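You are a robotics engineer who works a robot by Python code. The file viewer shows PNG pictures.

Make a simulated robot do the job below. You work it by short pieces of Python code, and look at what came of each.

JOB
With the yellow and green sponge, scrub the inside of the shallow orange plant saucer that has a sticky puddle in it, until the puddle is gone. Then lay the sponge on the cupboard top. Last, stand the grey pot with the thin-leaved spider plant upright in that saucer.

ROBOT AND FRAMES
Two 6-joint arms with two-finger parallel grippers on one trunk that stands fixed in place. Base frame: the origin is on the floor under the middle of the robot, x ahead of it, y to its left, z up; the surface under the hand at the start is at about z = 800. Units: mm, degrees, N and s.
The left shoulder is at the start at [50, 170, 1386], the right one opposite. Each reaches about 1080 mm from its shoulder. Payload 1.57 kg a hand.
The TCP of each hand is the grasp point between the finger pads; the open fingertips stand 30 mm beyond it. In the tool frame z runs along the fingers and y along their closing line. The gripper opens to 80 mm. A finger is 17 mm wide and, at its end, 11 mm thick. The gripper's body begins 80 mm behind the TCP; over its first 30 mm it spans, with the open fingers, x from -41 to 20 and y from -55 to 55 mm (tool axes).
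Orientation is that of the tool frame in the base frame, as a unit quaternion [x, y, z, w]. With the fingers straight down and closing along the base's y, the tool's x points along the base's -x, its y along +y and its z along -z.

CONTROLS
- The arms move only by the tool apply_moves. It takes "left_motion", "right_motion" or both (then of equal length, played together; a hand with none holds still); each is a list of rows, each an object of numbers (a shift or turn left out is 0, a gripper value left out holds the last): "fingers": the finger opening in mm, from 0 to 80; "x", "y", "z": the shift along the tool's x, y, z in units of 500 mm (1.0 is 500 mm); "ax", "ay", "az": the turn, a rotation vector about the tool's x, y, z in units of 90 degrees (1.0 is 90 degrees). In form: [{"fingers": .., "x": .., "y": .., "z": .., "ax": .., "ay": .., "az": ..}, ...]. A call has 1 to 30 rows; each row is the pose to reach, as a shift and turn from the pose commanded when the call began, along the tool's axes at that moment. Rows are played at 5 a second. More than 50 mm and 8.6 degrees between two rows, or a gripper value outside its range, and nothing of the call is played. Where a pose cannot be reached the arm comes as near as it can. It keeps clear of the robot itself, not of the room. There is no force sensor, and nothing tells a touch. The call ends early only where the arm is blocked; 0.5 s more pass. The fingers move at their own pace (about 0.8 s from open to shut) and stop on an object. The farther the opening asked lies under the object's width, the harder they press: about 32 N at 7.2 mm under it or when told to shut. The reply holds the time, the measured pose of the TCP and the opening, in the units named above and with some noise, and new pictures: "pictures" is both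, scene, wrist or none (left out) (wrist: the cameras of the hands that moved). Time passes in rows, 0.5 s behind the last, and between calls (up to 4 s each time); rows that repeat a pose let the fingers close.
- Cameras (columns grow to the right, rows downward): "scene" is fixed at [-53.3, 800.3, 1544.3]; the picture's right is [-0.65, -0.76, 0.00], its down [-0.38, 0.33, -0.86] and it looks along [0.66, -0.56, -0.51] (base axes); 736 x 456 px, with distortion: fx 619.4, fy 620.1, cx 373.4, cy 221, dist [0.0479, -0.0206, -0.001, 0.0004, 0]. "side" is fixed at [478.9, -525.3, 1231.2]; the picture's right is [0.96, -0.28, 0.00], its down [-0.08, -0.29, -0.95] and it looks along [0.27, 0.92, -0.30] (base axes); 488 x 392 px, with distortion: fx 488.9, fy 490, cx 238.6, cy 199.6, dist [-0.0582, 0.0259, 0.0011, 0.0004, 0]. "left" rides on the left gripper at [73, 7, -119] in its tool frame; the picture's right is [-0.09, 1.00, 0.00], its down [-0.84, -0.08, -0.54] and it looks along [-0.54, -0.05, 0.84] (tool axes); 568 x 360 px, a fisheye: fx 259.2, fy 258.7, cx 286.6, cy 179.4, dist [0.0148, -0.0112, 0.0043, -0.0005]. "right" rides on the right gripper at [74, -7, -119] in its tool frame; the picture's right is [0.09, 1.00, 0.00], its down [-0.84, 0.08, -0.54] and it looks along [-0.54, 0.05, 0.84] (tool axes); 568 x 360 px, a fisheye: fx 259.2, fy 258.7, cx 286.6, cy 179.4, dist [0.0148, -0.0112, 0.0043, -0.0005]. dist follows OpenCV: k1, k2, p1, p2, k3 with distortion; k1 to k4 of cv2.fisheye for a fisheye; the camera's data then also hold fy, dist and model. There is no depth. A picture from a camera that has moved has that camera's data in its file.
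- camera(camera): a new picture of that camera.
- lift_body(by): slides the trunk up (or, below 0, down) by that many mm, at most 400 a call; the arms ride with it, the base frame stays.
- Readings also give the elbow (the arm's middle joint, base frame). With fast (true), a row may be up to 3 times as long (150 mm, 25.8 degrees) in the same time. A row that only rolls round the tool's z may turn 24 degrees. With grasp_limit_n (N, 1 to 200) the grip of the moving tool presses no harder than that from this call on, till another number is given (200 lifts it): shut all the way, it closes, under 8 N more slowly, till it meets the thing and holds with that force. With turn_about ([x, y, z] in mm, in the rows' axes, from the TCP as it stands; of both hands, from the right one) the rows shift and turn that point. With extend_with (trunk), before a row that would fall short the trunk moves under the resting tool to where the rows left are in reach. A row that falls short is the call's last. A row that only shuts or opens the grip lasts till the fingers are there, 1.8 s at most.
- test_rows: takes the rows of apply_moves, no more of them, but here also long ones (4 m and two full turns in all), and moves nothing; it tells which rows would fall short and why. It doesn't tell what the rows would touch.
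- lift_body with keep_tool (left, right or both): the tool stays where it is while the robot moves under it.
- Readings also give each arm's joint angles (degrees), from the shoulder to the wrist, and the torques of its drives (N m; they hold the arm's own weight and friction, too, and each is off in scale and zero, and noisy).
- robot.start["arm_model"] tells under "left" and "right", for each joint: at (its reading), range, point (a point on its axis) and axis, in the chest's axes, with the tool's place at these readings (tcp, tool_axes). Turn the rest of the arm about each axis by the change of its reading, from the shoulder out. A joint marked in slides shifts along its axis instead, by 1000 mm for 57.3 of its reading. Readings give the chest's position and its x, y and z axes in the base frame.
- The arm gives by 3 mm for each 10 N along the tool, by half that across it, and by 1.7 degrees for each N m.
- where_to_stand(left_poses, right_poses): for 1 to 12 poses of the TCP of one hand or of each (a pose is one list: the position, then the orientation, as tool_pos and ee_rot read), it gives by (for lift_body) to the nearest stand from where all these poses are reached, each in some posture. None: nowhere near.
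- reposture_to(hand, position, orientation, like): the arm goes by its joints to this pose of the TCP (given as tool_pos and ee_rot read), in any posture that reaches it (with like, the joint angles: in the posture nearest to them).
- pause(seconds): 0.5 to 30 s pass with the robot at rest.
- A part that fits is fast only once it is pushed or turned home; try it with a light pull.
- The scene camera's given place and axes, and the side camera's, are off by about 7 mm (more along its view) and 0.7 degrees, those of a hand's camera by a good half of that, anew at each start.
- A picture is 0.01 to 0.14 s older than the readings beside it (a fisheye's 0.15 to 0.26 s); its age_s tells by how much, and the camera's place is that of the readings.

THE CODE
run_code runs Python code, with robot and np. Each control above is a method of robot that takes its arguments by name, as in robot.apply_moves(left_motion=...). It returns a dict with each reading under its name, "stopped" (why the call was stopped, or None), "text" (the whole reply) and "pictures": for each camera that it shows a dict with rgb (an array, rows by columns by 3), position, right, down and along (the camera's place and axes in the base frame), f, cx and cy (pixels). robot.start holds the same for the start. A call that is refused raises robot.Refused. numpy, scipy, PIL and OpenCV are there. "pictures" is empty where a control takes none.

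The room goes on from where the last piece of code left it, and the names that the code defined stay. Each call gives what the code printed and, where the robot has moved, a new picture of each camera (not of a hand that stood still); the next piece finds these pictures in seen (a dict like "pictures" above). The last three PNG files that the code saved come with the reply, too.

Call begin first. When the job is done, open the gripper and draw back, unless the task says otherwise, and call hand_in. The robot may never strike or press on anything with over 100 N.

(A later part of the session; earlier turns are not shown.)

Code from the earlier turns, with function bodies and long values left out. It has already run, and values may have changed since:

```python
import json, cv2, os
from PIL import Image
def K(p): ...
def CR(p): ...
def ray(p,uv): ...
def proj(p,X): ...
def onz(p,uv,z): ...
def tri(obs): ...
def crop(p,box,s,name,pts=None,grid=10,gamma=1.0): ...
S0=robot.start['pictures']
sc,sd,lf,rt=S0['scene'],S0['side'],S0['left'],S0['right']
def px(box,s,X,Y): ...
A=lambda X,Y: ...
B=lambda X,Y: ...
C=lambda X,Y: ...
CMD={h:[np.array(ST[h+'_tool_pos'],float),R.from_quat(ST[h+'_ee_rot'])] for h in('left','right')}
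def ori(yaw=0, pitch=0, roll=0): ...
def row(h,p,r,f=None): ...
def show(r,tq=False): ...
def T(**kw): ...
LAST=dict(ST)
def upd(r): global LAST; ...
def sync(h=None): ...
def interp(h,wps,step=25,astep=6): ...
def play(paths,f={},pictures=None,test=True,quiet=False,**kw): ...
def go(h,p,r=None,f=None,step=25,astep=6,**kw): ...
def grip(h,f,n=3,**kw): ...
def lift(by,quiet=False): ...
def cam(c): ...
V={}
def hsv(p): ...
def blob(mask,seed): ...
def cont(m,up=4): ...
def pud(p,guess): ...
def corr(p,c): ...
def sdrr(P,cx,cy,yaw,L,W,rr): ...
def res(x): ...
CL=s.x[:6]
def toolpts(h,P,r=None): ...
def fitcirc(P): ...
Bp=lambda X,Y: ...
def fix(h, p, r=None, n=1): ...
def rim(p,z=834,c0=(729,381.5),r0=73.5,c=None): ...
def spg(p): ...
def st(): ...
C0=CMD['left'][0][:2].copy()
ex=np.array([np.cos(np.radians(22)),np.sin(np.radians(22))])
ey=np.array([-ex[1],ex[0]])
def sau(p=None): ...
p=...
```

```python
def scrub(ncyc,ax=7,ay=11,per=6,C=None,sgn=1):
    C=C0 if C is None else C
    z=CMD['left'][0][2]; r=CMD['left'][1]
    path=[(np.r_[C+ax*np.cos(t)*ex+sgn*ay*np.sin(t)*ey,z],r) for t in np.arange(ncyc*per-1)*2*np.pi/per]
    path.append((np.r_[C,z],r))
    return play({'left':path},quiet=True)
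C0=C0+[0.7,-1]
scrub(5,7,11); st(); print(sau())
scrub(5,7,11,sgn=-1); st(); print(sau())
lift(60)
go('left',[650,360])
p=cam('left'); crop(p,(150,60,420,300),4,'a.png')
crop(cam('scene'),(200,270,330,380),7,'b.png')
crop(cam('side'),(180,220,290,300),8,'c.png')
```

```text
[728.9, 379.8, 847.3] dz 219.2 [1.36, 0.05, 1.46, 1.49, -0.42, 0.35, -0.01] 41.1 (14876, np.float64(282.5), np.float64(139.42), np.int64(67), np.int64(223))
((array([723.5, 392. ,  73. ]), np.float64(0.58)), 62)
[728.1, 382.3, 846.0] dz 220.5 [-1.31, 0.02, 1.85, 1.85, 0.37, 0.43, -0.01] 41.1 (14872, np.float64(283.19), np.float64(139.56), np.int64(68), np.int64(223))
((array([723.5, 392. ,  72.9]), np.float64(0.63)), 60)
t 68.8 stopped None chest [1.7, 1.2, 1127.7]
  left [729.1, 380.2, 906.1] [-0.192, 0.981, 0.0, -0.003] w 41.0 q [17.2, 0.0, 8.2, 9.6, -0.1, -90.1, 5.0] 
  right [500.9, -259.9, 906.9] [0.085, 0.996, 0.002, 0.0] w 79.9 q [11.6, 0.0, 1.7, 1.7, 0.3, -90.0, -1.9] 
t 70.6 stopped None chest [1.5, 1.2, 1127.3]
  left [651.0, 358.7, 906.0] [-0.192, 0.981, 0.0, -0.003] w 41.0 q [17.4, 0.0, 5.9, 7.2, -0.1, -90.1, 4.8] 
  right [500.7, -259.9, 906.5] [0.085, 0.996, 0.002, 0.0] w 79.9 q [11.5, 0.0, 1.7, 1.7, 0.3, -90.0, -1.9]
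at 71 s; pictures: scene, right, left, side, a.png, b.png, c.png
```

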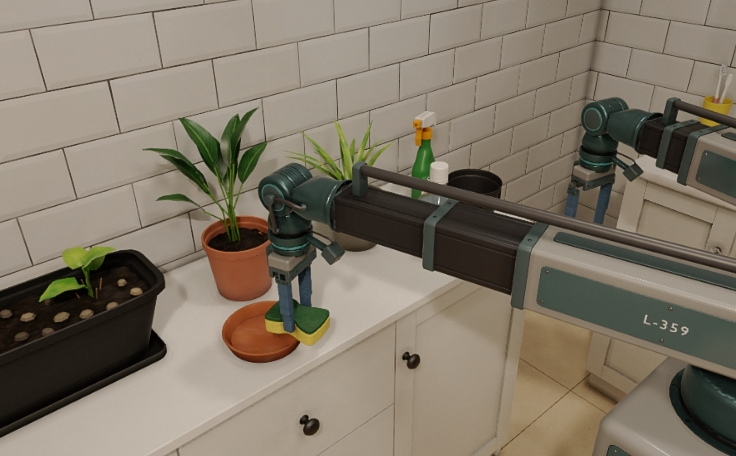

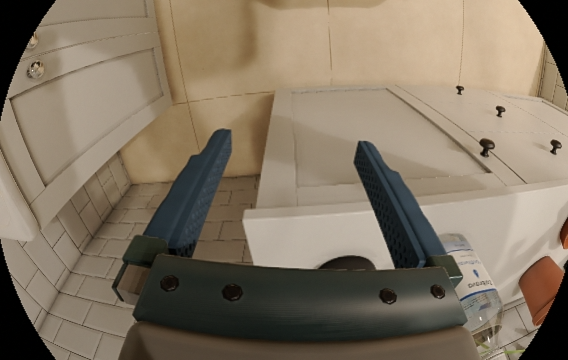

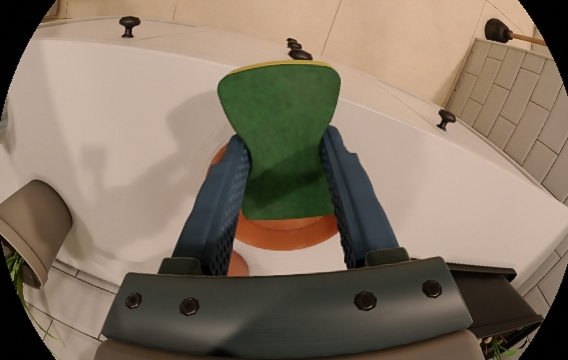

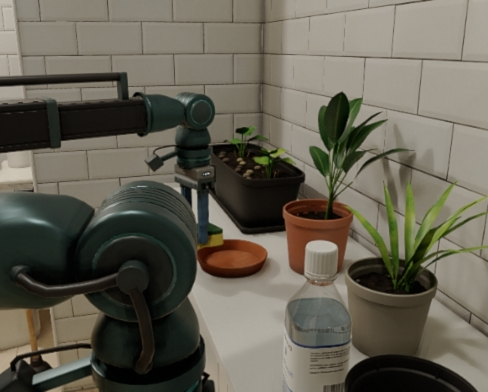

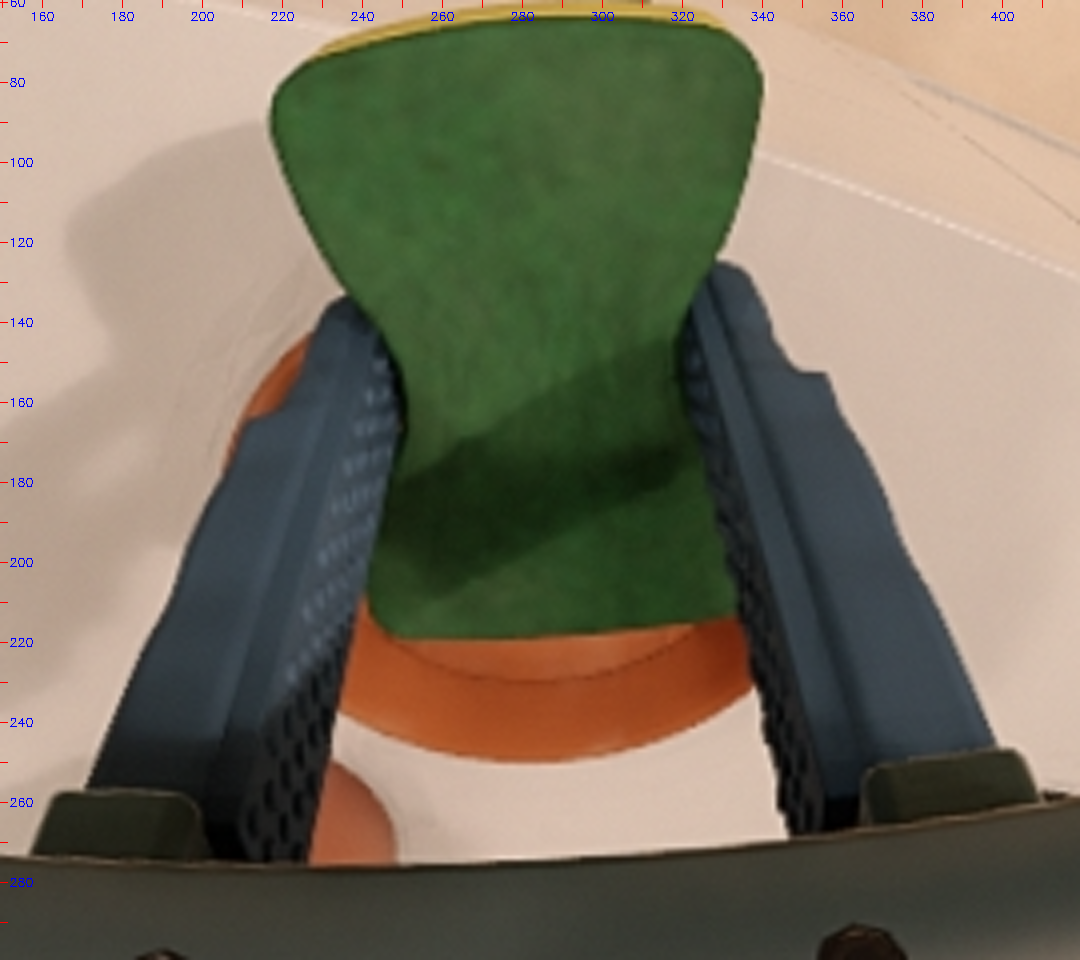

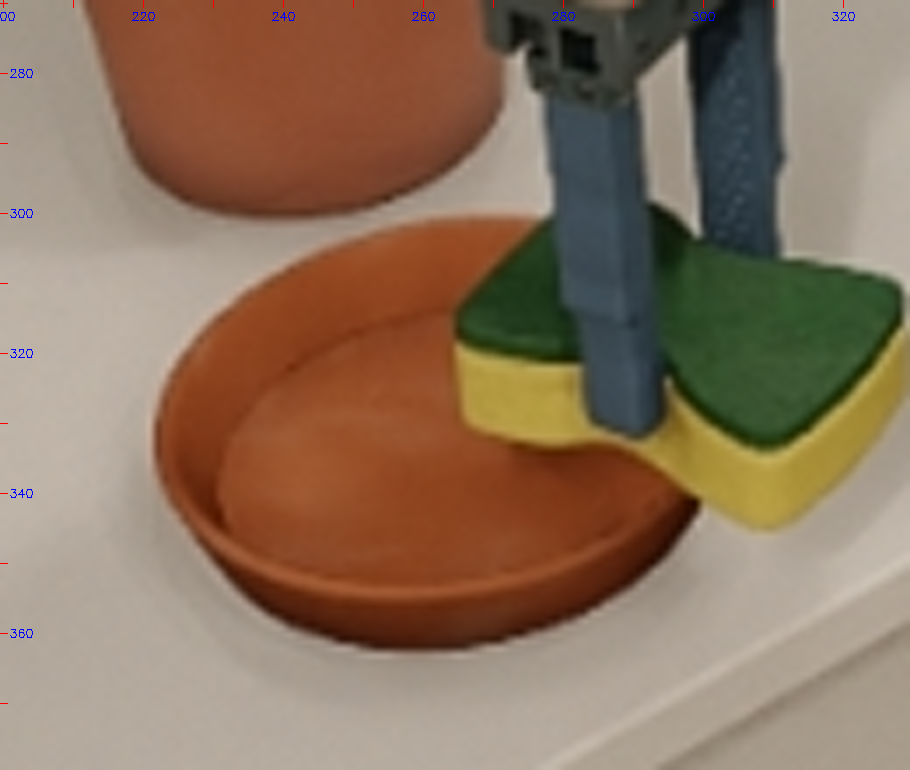

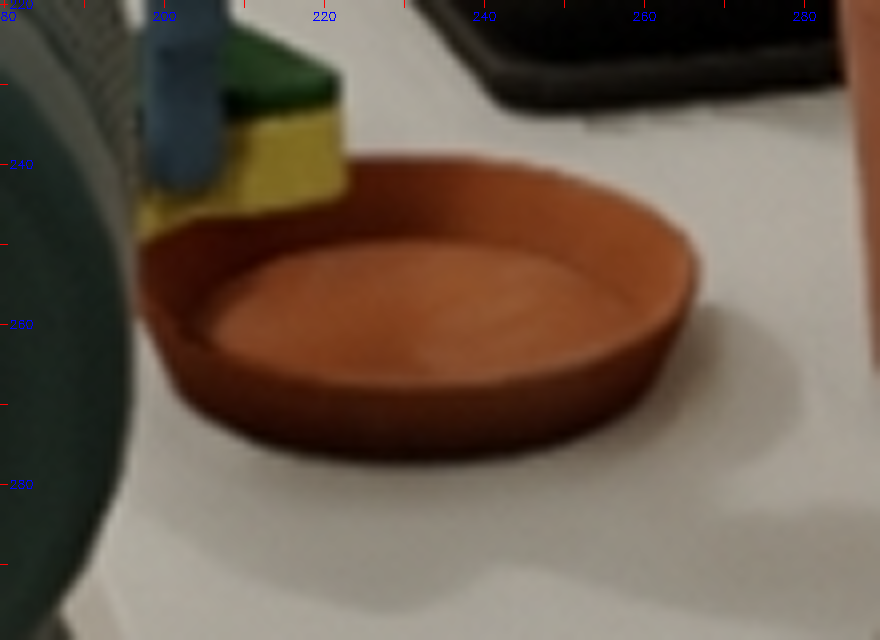

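```python
go('left',[690,250],ori(10))
robot.pause(seconds=0.5)
def rect(p,c,half=80,z=811,s=5,cc=None):
    q=corr(p,CL) if p['model']=='fisheye' and cc is None else (corr(p,cc) if cc is not None else p)
    g=np.arange(-half,half,1/s); X,Y=np.meshgrid(c[0]-g,c[1]-g,indexing='ij')
    uv=proj(q,np.c_[X.ravel(),Y.ravel(),np.full(X.size,z)]).astype(np.float32)
    return cv2.remap(p['rgb'],uv[:,0].reshape(X.shape),uv[:,1].reshape(X.shape),cv2.INTER_CUBIC)
def avg(c,n=4):
    ps=[cam(c) for i in range(n)]; p=dict(ps[-1]); p['rgb']=np.mean([q['rgb'] for q in ps],0).round().astype(np.uint8); return p
p=avg('left'); q=avg('scene')
Image.fromarray(np.vstack([np.hstack([rect(V['b'],(729,381),s=3.5),rect(p,(729,381),s=3.5)]),np.hstack([rect(S0['scene'],(727,390),z=802,s=3.5),rect(q,(727,390),z=802,s=3.5)])])).save('a.png')
```

```text
t 71.9 stopped None chest [1.6, 0.9, 1127.3]
  left [689.7, 247.8, 906.3] [-0.089, 0.996, 0.0, -0.001] w 41.0 q [6.9, 0.0, 6.3, 7.6, 0.0, -90.0, 3.2] 
  right [500.6, -260.1, 906.4] [0.085, 0.996, 0.002, 0.0] w 79.9 q [11.5, 0.0, 1.7, 1.7, 0.3, -90.0, -1.9]
at 72 s; pictures: scene, left, side, a.png
```

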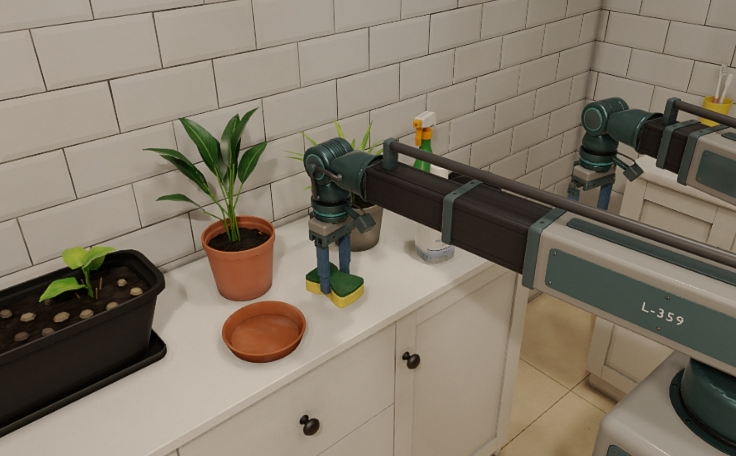

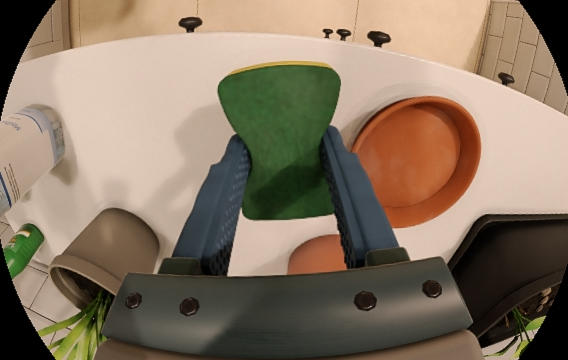

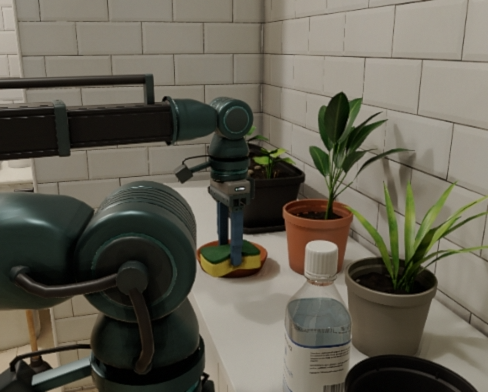

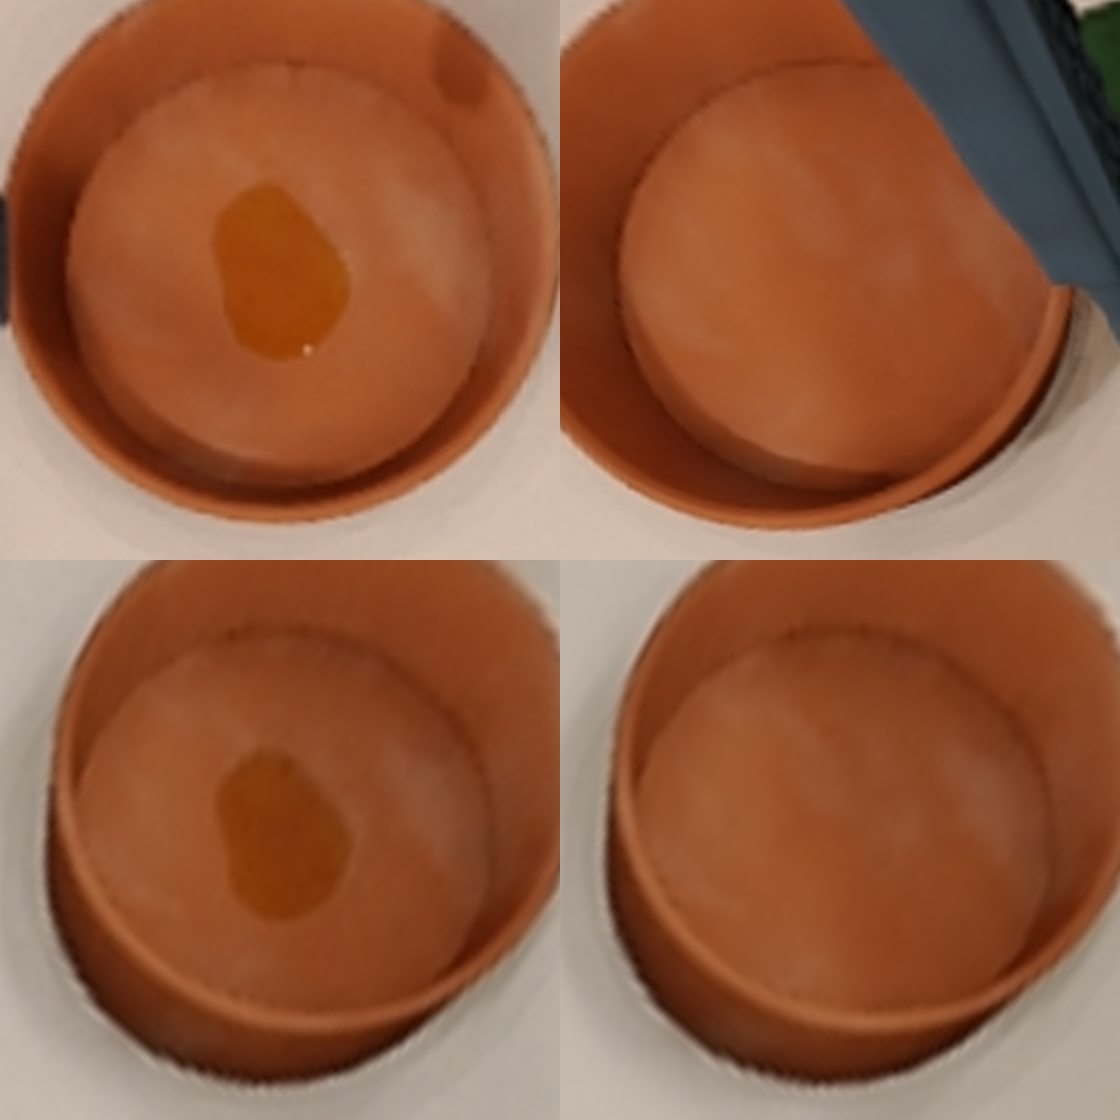

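```python
ex0,ey0=ex.copy(),ey.copy()
go('left',C0,ori(-55))
fix('left',[728.7,380.7]); C1=CMD['left'][0][:2].copy()
lift(-45,True); st()
lift(-15,True); st()
ex=np.array([np.cos(np.radians(-55)),np.sin(np.radians(-55))]); ey=np.array([-ex[1],ex[0]])
scrub(5,7,11,C=C1); st(); print(sau())
scrub(5,7,11,C=C1,sgn=-1); st(); print(sau())
lift(60)
go('left',[700,240],ori(10))
robot.pause(seconds=0.5)
p2=avg('left'); q2=avg('scene')
d=np.clip(128+6*(rect(q2,(727,390),z=802,s=3.5).astype(int)-rect(q,(727,390),z=802,s=3.5)),0,255).astype(np.uint8)
Image.fromarray(np.vstack([np.hstack([rect(p,(729,381),s=3.5),rect(p2,(729,381),s=3.5)]),np.hstack([d,rect(q2,(727,390),z=802,s=3.5)])])).save('a.png')
```

```text
t 75.2 stopped None chest [1.6, 1.2, 1127.3]
  left [728.2, 381.2, 906.0] [0.462, 0.887, -0.001, -0.003] w 41.0 q [17.3, 0.0, 8.3, 9.5, 0.0, -90.2, -72.3] 
  right [500.5, -259.9, 906.5] [0.085, 0.996, 0.002, 0.0] w 79.9 q [11.6, 0.0, 1.7, 1.7, 0.3, -90.0, -1.9] 
t 76.2 stopped None chest [1.6, 1.2, 1127.3]
  left [728.1, 381.3, 906.0] [0.461, 0.887, -0.001, -0.002] w 41.0 q [17.3, 0.0, 8.3, 9.5, 0.0, -90.2, -72.2] 
  right [500.5, -259.8, 906.5] [0.085, 0.996, 0.002, 0.0] w 79.9 q [11.5, 0.0, 1.7, 1.7, 0.3, -90.0, -1.9] 
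[728.8, 380.4, 860.5] dz 223.1 [-0.11, 0.04, 0.12, 0.15, -0.02, -0.01, 0.0] 41.0 (14045, np.float64(282.45), np.float64(137.19), np.int64(66), np.int64(219))
[727.9, 380.3, 846.4] dz 222.0 [0.09, 0.05, -0.32, -0.33, -0.05, -0.1, 0.0] 41.6 (14829, np.float64(282.58), np.float64(141.3), np.int64(69), np.int64(225))
[728.5, 381.0, 847.2] dz 221.2 [-0.7, 0.06, 1.85, 1.78, 0.24, 0.45, 0.0] 41.3 (14857, np.float64(281.85), np.float64(140.07), np.int64(68), np.int64(224))
((array([723.4, 392.1,  73. ]), np.float64(0.56)), 60)
[729.7, 380.9, 845.6] dz 222.8 [-1.53, 0.07, -1.33, -1.14, 0.5, -0.25, -0.01] 41.3 (14850, np.float64(282.67), np.float64(139.92), np.int64(68), np.int64(224))
((array([723.5, 392. ,  72.9]), np.float64(0.58)), 58)
t 94.0 stopped None chest [2.5, 0.6, 1127.7]
  left [728.6, 379.6, 906.0] [0.461, 0.887, -0.002, -0.001] w 41.2 q [17.2, 0.0, 8.3, 9.4, 0.0, -90.2, -72.1] 
  right [501.5, -260.4, 907.1] [0.085, 0.996, 0.002, 0.0] w 79.9 q [11.6, 0.0, 1.7, 1.7, 0.3, -90.0, -1.9] 
t 96.7 stopped None chest [2.4, 0.4, 1127.7]
  left [699.5, 239.0, 906.9] [-0.089, 0.996, -0.001, 0.0] w 41.2 q [6.1, 0.0, 6.7, 7.7, 0.1, -89.9, 4.1] 
  right [501.3, -260.6, 907.1] [0.085, 0.996, 0.002, 0.0] w 79.9 q [11.6, 0.0, 1.7, 1.7, 0.3, -90.0, -1.9]
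at 97 s; pictures: scene, left, side, a.png
```

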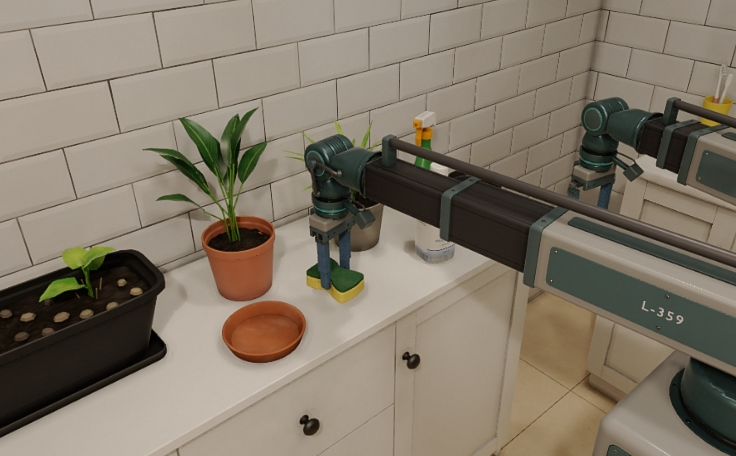

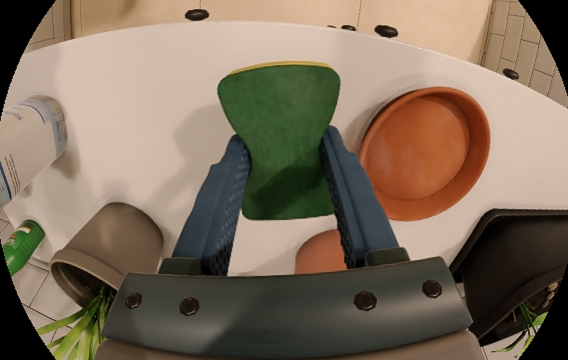

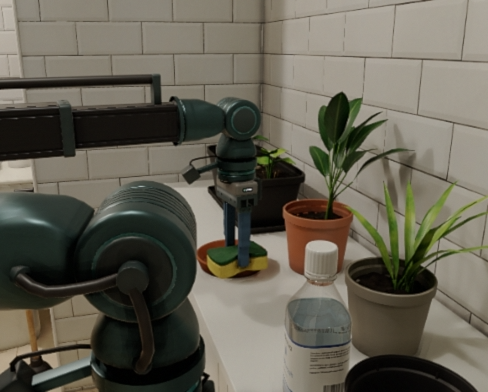

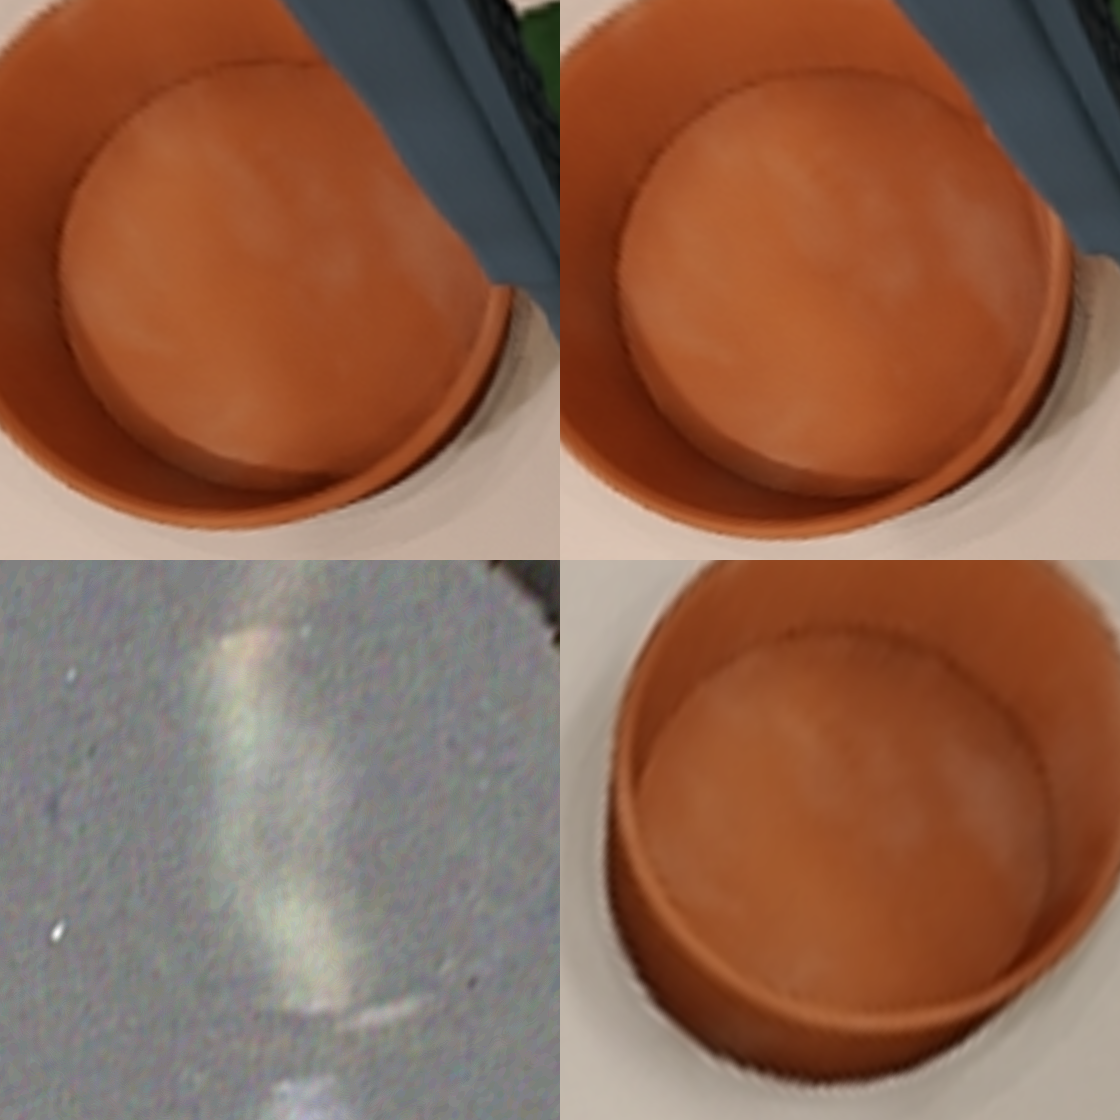

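```python
go('left',[690,135],ori(22))
lift(-52,True); st()
lift(-8,True); st()
lift(LAST['left_tool_pos'][2]*-1+842,True); st()
r=play({'left':[tuple(CMD['left'])]*3},f={'left':55},test=False,quiet=True)
grip('left',80,n=4)
lift(70)
crop(cam('scene'),(300,200,440,330),6,'a.png')
```

```text
t 98.5 stopped None chest [2.4, 0.1, 1127.7]
  left [690.8, 133.2, 907.7] [-0.193, 0.981, 0.002, 0.0] w 41.2 q [-3.3, 0.0, 6.4, 7.4, -0.1, -89.9, 25.7] 
  right [501.5, -260.8, 907.0] [0.085, 0.996, 0.002, 0.0] w 79.9 q [11.6, 0.0, 1.7, 1.7, 0.3, -90.0, -1.9] 
[689.8, 133.8, 854.9] dz 220.5 [0.39, 0.04, -0.26, -0.19, 0.01, -0.02, -0.04] 41.2 (14195, np.float64(283.41), np.float64(137.47), np.int64(66), np.int64(220))
[691.1, 132.2, 846.8] dz 221.1 [-0.09, 0.01, -0.12, 0.09, 0.02, -0.02, -0.01] 41.2 (14225, np.float64(282.81), np.float64(137.37), np.int64(65), np.int64(219))
[691.1, 133.0, 843.0] dz 221.3 [-0.43, 0.07, -0.41, -0.35, 0.04, 0.04, 0.01] 41.3 (14559, np.float64(282.89), np.float64(138.78), np.int64(67), np.int64(221))
t 105.5 stopped None chest [1.3, -0.5, 1063.8]
  left [691.1, 133.9, 842.7] [-0.193, 0.981, -0.001, -0.001] w 80.2 q [-3.2, 0.0, 6.4, 7.4, 0.2, -90.0, 25.4] 
  right [499.8, -261.7, 841.5] [0.085, 0.996, 0.002, 0.0] w 79.9 q [11.6, 0.0, 1.7, 1.7, 0.3, -90.0, -1.9] 
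t 106.9 stopped None chest [0.6, -1.0, 1132.2]
  left [689.9, 132.5, 912.2] [-0.193, 0.981, -0.001, -0.001] w 80.2 q [-3.2, 0.0, 6.4, 7.4, 0.2, -90.0, 25.4] 
  right [501.0, -261.0, 912.1] [0.085, 0.996, 0.002, 0.0] w 79.9 q [11.5, 0.0, 1.7, 1.7, 0.3, -90.0, -1.8]
at 107 s; pictures: scene, right, left, side, a.png
```

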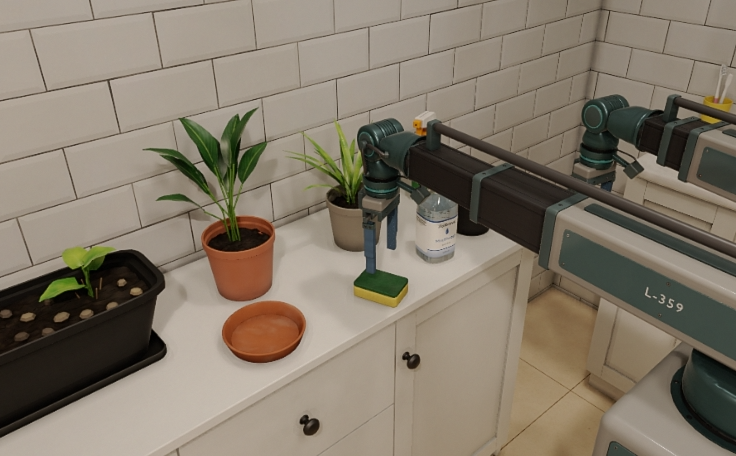

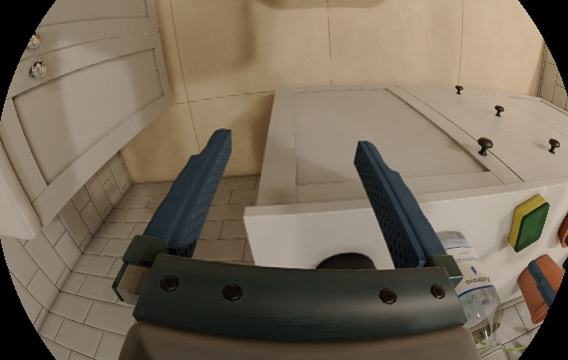

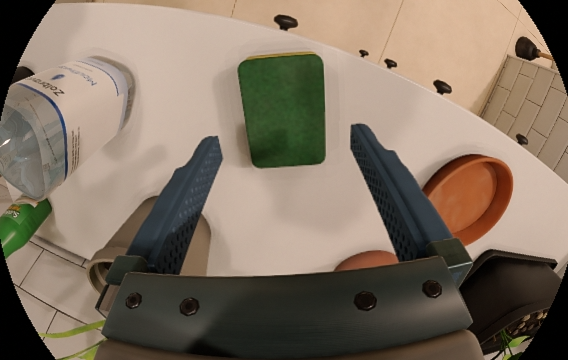

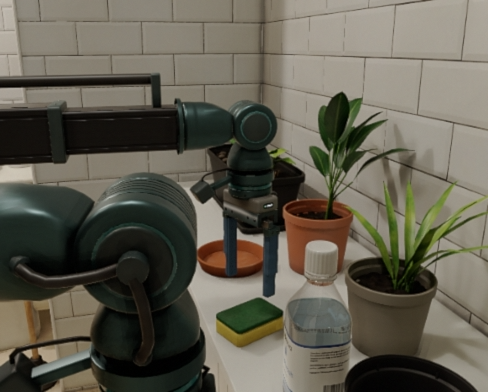

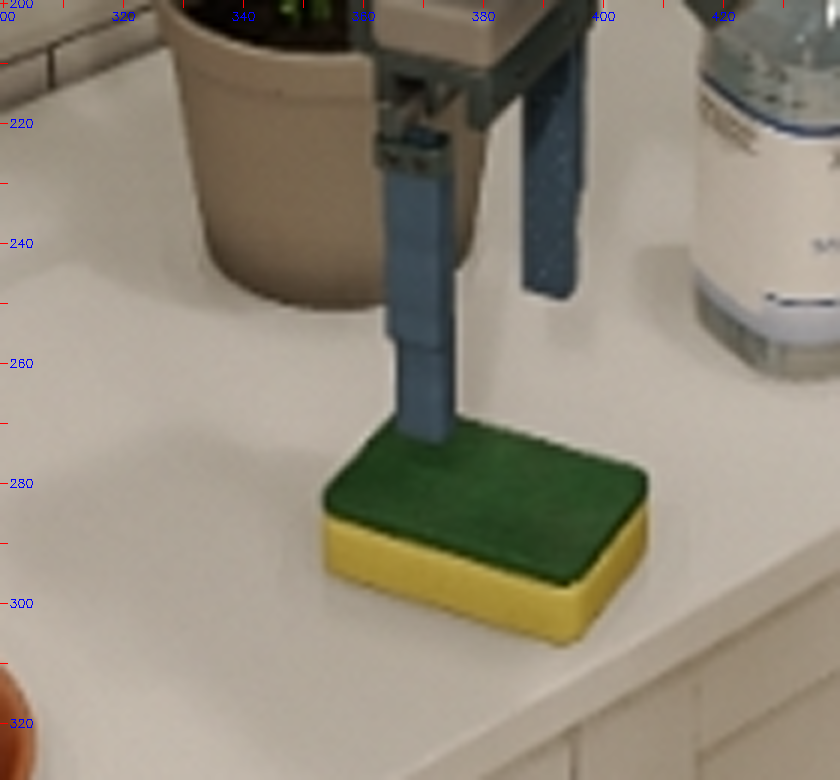

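```python
lift(200)
for n,p,yw in (('p1',[760,110],-25),('p2',[820,60],0),('p3',[840,140],-60),('p4',[880,60],-10)):
    if n=='p3': lift(40)
    go('left',p,ori(yw)); robot.pause(seconds=0.5); V[n]=cam('left')
im=np.vstack([np.hstack([V[k]['rgb'] for k in ks]) for ks in (('p1','p2'),('p3','p4'))])
Image.fromarray(im).save('a.png')
```

```text
t 109.5 stopped None chest [2.0, -0.1, 1332.7]
  left [690.3, 132.8, 1112.6] [-0.193, 0.981, -0.001, -0.001] w 80.2 q [-3.2, 0.0, 6.4, 7.4, 0.2, -90.0, 25.5] 
  right [500.4, -260.1, 1112.7] [0.085, 0.996, 0.002, 0.0] w 79.9 q [11.5, 0.0, 1.7, 1.7, 0.3, -90.0, -1.8] 
t 111.6 stopped None chest [0.8, 0.3, 1332.2]
  left [761.1, 107.8, 1111.9] [0.215, 0.977, -0.001, -0.002] w 80.2 q [-5.0, 0.0, 8.5, 9.4, 0.0, -90.1, -19.9] 
  right [501.4, -261.0, 1112.1] [0.085, 0.996, 0.002, 0.0] w 79.9 q [11.5, 0.0, 1.7, 1.7, 0.3, -90.0, -1.8] 
t 114.2 stopped None chest [0.9, 0.3, 1332.2]
  left [820.2, 57.7, 1111.6] [-0.002, 1.0, 0.002, 0.0] w 80.2 q [-8.3, 0.0, 10.3, 11.3, -0.2, -89.9, 8.6] 
  right [501.4, -261.2, 1112.0] [0.085, 0.996, 0.002, 0.0] w 79.9 q [11.5, 0.0, 1.7, 1.6, 0.3, -90.0, -1.8] 
t 115.8 stopped None chest [1.6, -0.3, 1373.2]
  left [820.9, 58.8, 1152.2] [-0.002, 1.0, 0.001, -0.001] w 80.2 q [-8.3, 0.0, 10.3, 11.3, -0.1, -90.1, 8.4] 
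  right [500.8, -259.8, 1151.7] [0.085, 0.996, 0.002, 0.0] w 79.9 q [11.5, 0.0, 1.7, 1.7, 0.3, -90.0, -1.8] 
t 118.2 stopped None chest [1.6, -0.0, 1373.1]
  left [839.8, 137.6, 1151.2] [0.499, 0.867, -0.001, -0.001] w 80.2 q [-2.3, 0.0, 10.7, 11.6, 0.0, -90.2, -57.6] 
  right [500.7, -259.6, 1151.7] [0.085, 0.996, 0.002, 0.0] w 79.9 q [11.5, 0.0, 1.7, 1.7, 0.3, -89.9, -1.8] 
t 120.8 stopped None chest [1.7, -0.4, 1373.1]
  left [880.5, 59.7, 1150.6] [0.085, 0.996, -0.002, 0.001] w 80.2 q [-7.6, 0.0, 12.1, 12.9, 0.2, -89.9, -2.2] 
  right [500.7, -259.8, 1151.6] [0.085, 0.996, 0.002, 0.0] w 79.9 q [11.5, 0.0, 1.6, 1.6, 0.3, -89.9, -1.8]
at 121 s; pictures: scene, right, left, side, a.png
```

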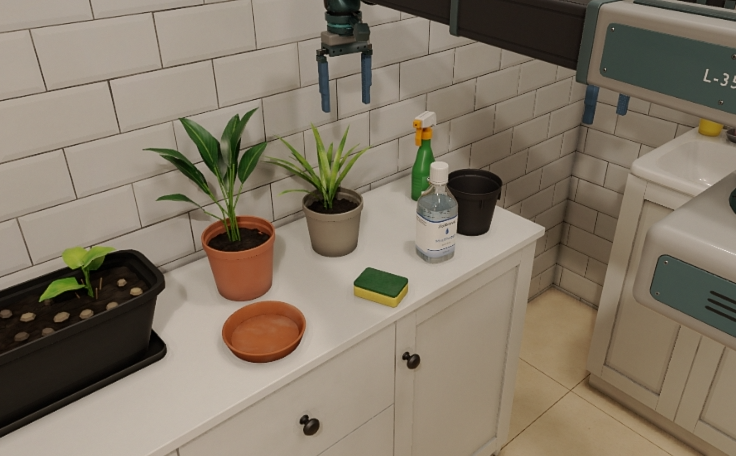

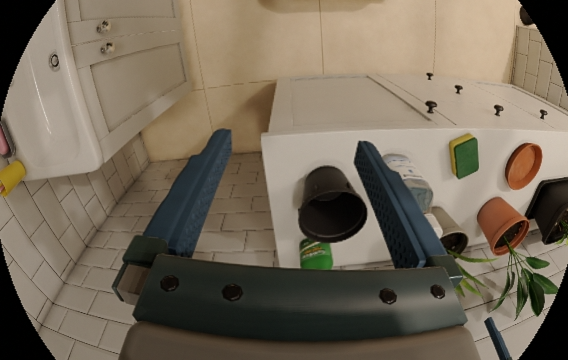

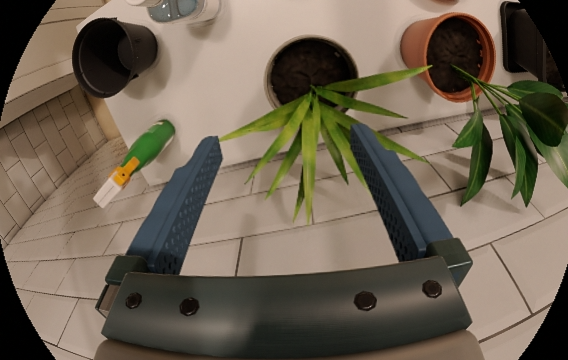

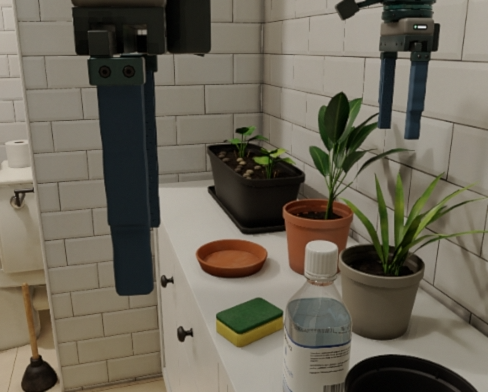

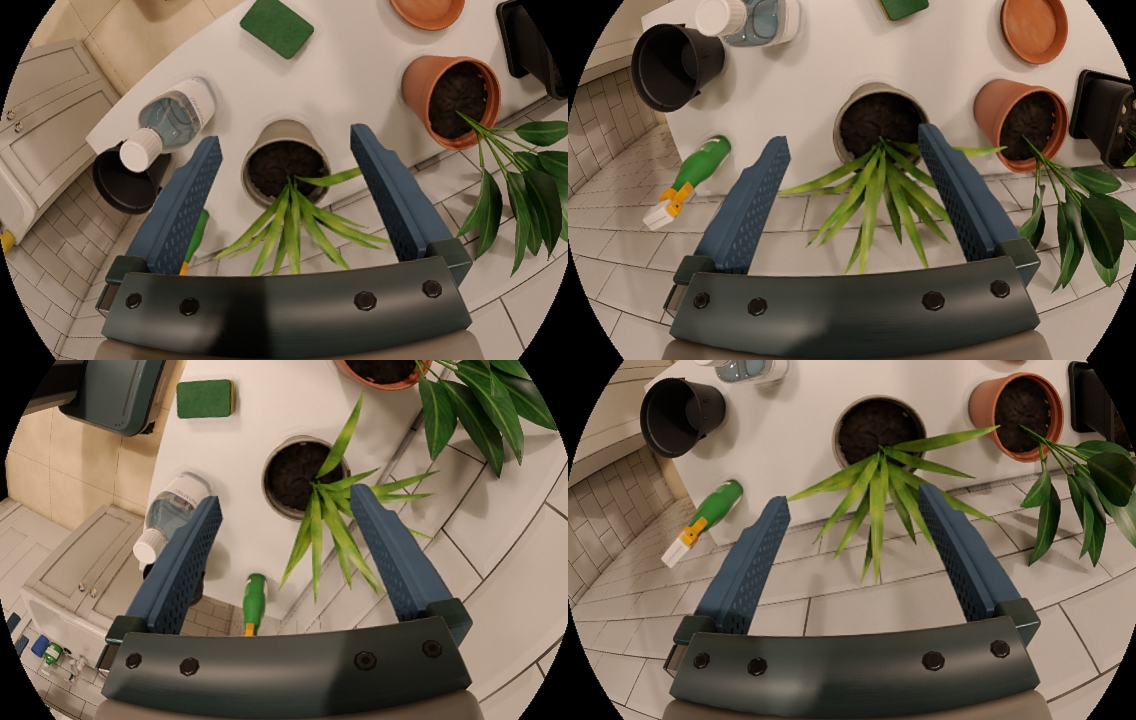

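```python
def soil(p,guess,z=895):
    q=corr(p,CL) if p['model']=='fisheye' else p
    return onz(q,guess,z)[0].round(1)
print('start',soil(V['s'],(213,132)))
for k,uv in (('p1',(286,170)),('p2',(313,124)),('p3',(305,119)),('p4',(311,75))): print(k,soil(V[k],uv))
Image.fromarray(np.vstack([np.hstack([rect(V[k],(870,60),half=130,z=914,s=2) for k in ks]) for ks in (('s','p1'),('p2','p4'))])).save('a.png')
crop(seen['scene'],(250,90,420,280),5,'b.png'); crop(seen['side'],(318,140,488,360),5,'c.png')
print('leaf tips at start',tri([(sc,A(580,77)),(sd,B(815,85))]),tri([(sc,A(727,85)),(sd,B(918,85))]))
```

```text
start [878.   44.8 895. ]
p1 [880.1  42.3 895. ]
p2 [886.5  93.6 895. ]
p3 [897.2  89.2 895. ]
p4 [890.9  96.5 895. ]
leaf tips at start (array([ 894.5,   85.2, 1063. ]), [[3.3, 11.3], [7.2, -14.4]]) (array([ 875.9,   10.1, 1065.6]), [[0.5, 1.9], [1.4, -2.6]])
at 121 s; pictures: a.png, b.png, c.png
```

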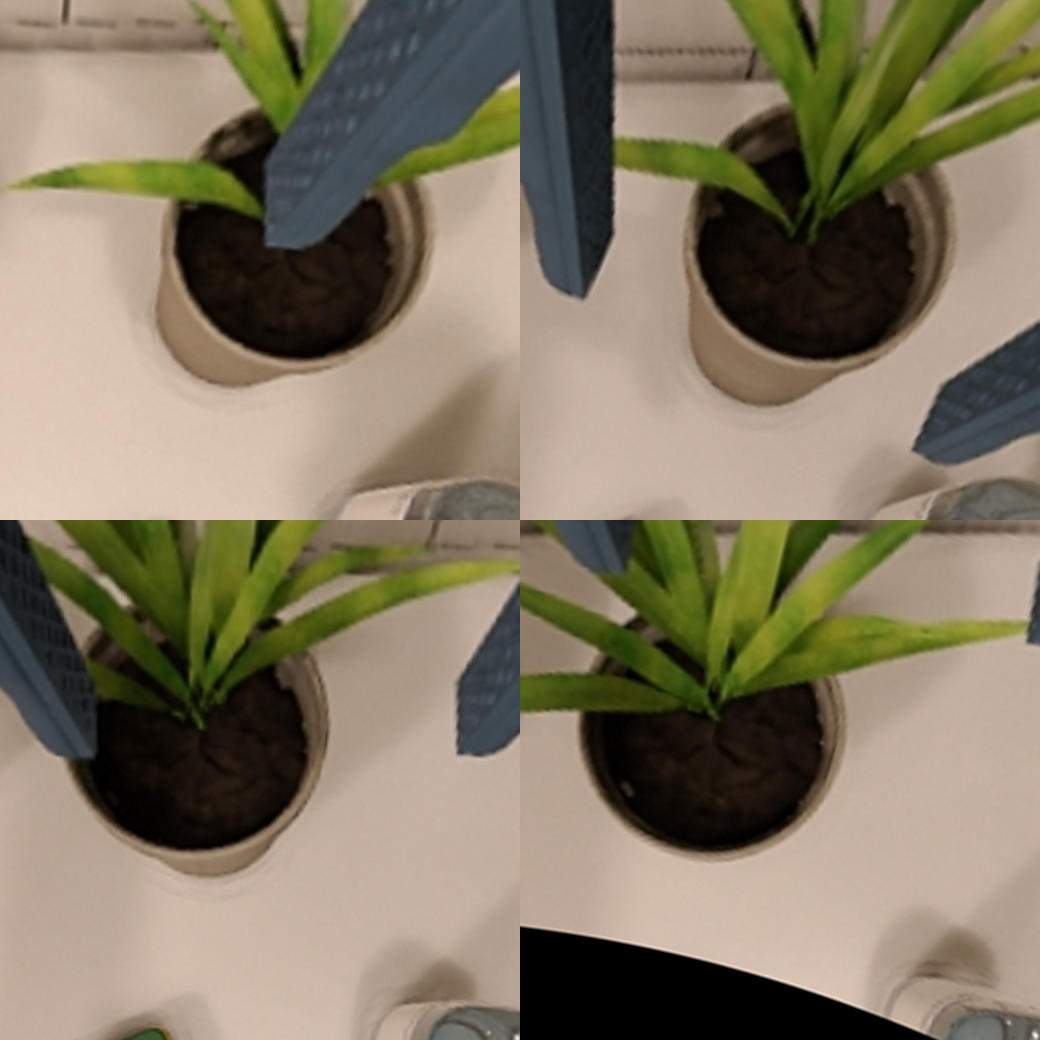

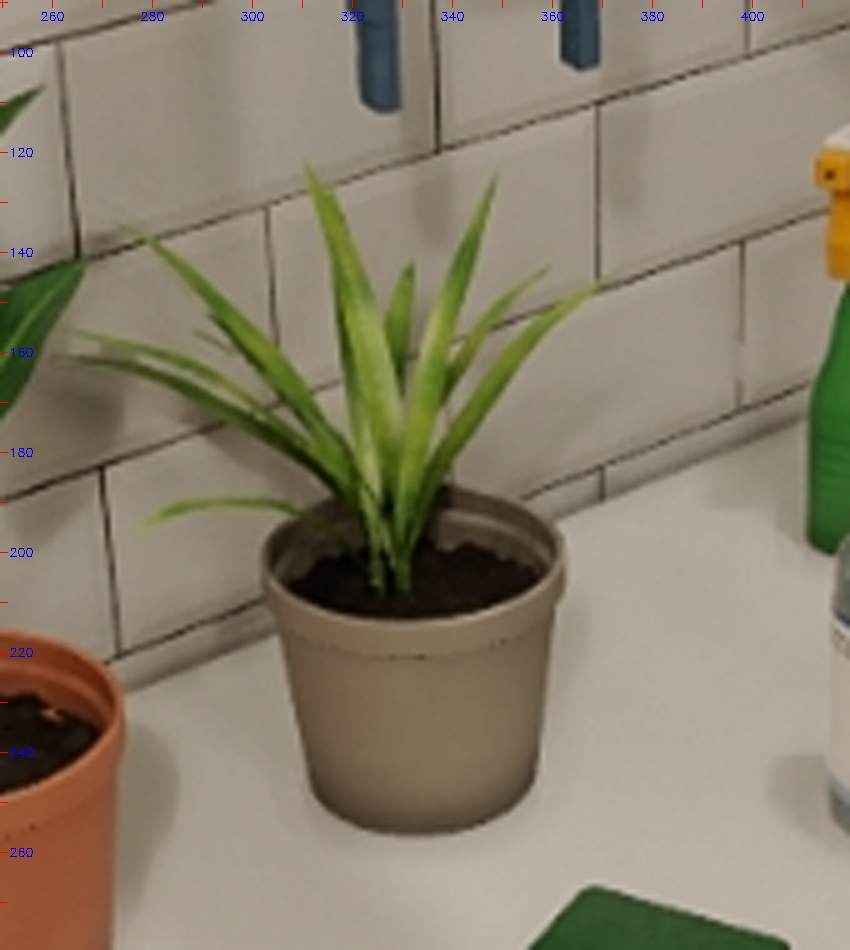

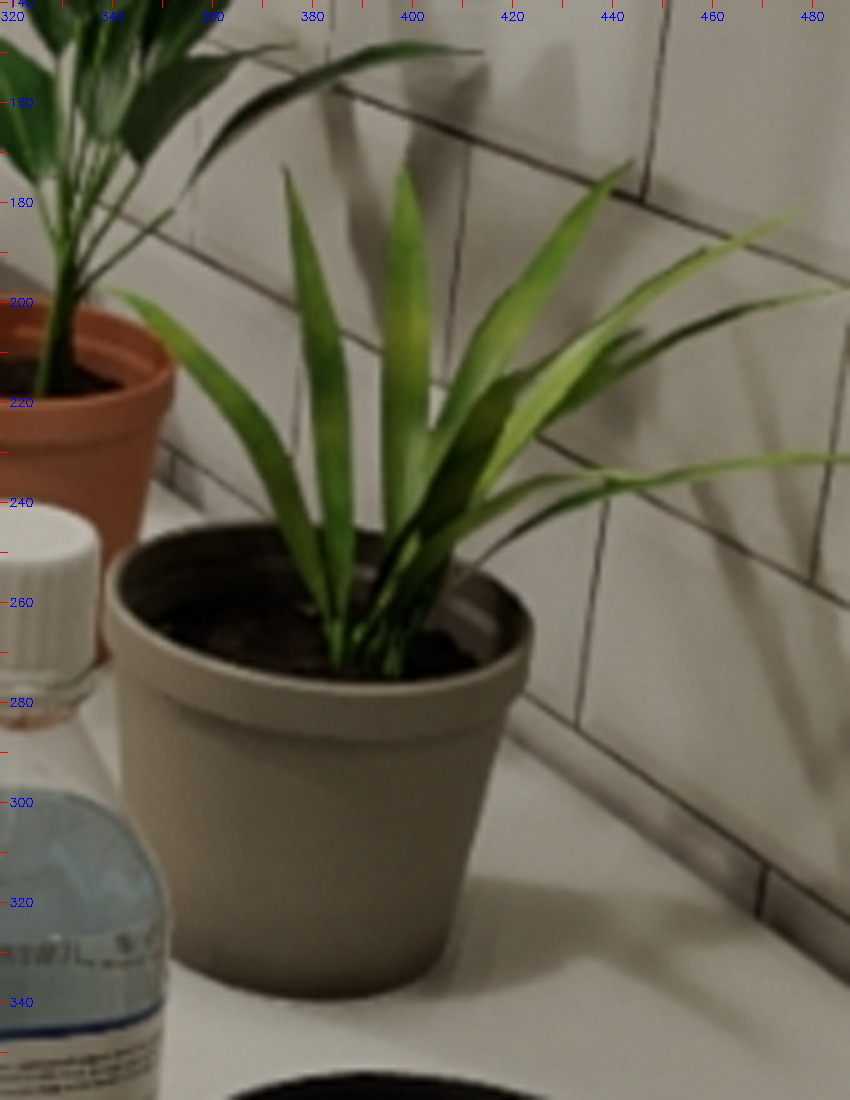

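```python
V['sc2']=avg('scene'); V['sd2']=avg('side'); V['p4']=avg('left')
crop(V['p4'],(210,10,450,240),5,'a.png',gamma=0.7)
crop(V['p3'],(230,10,470,250),5,'b.png',gamma=0.7)
crop(V['p2'],(200,60,460,290),5,'c.png',gamma=0.7)
```

```text
at 121 s; pictures: a.png, b.png, c.png
```

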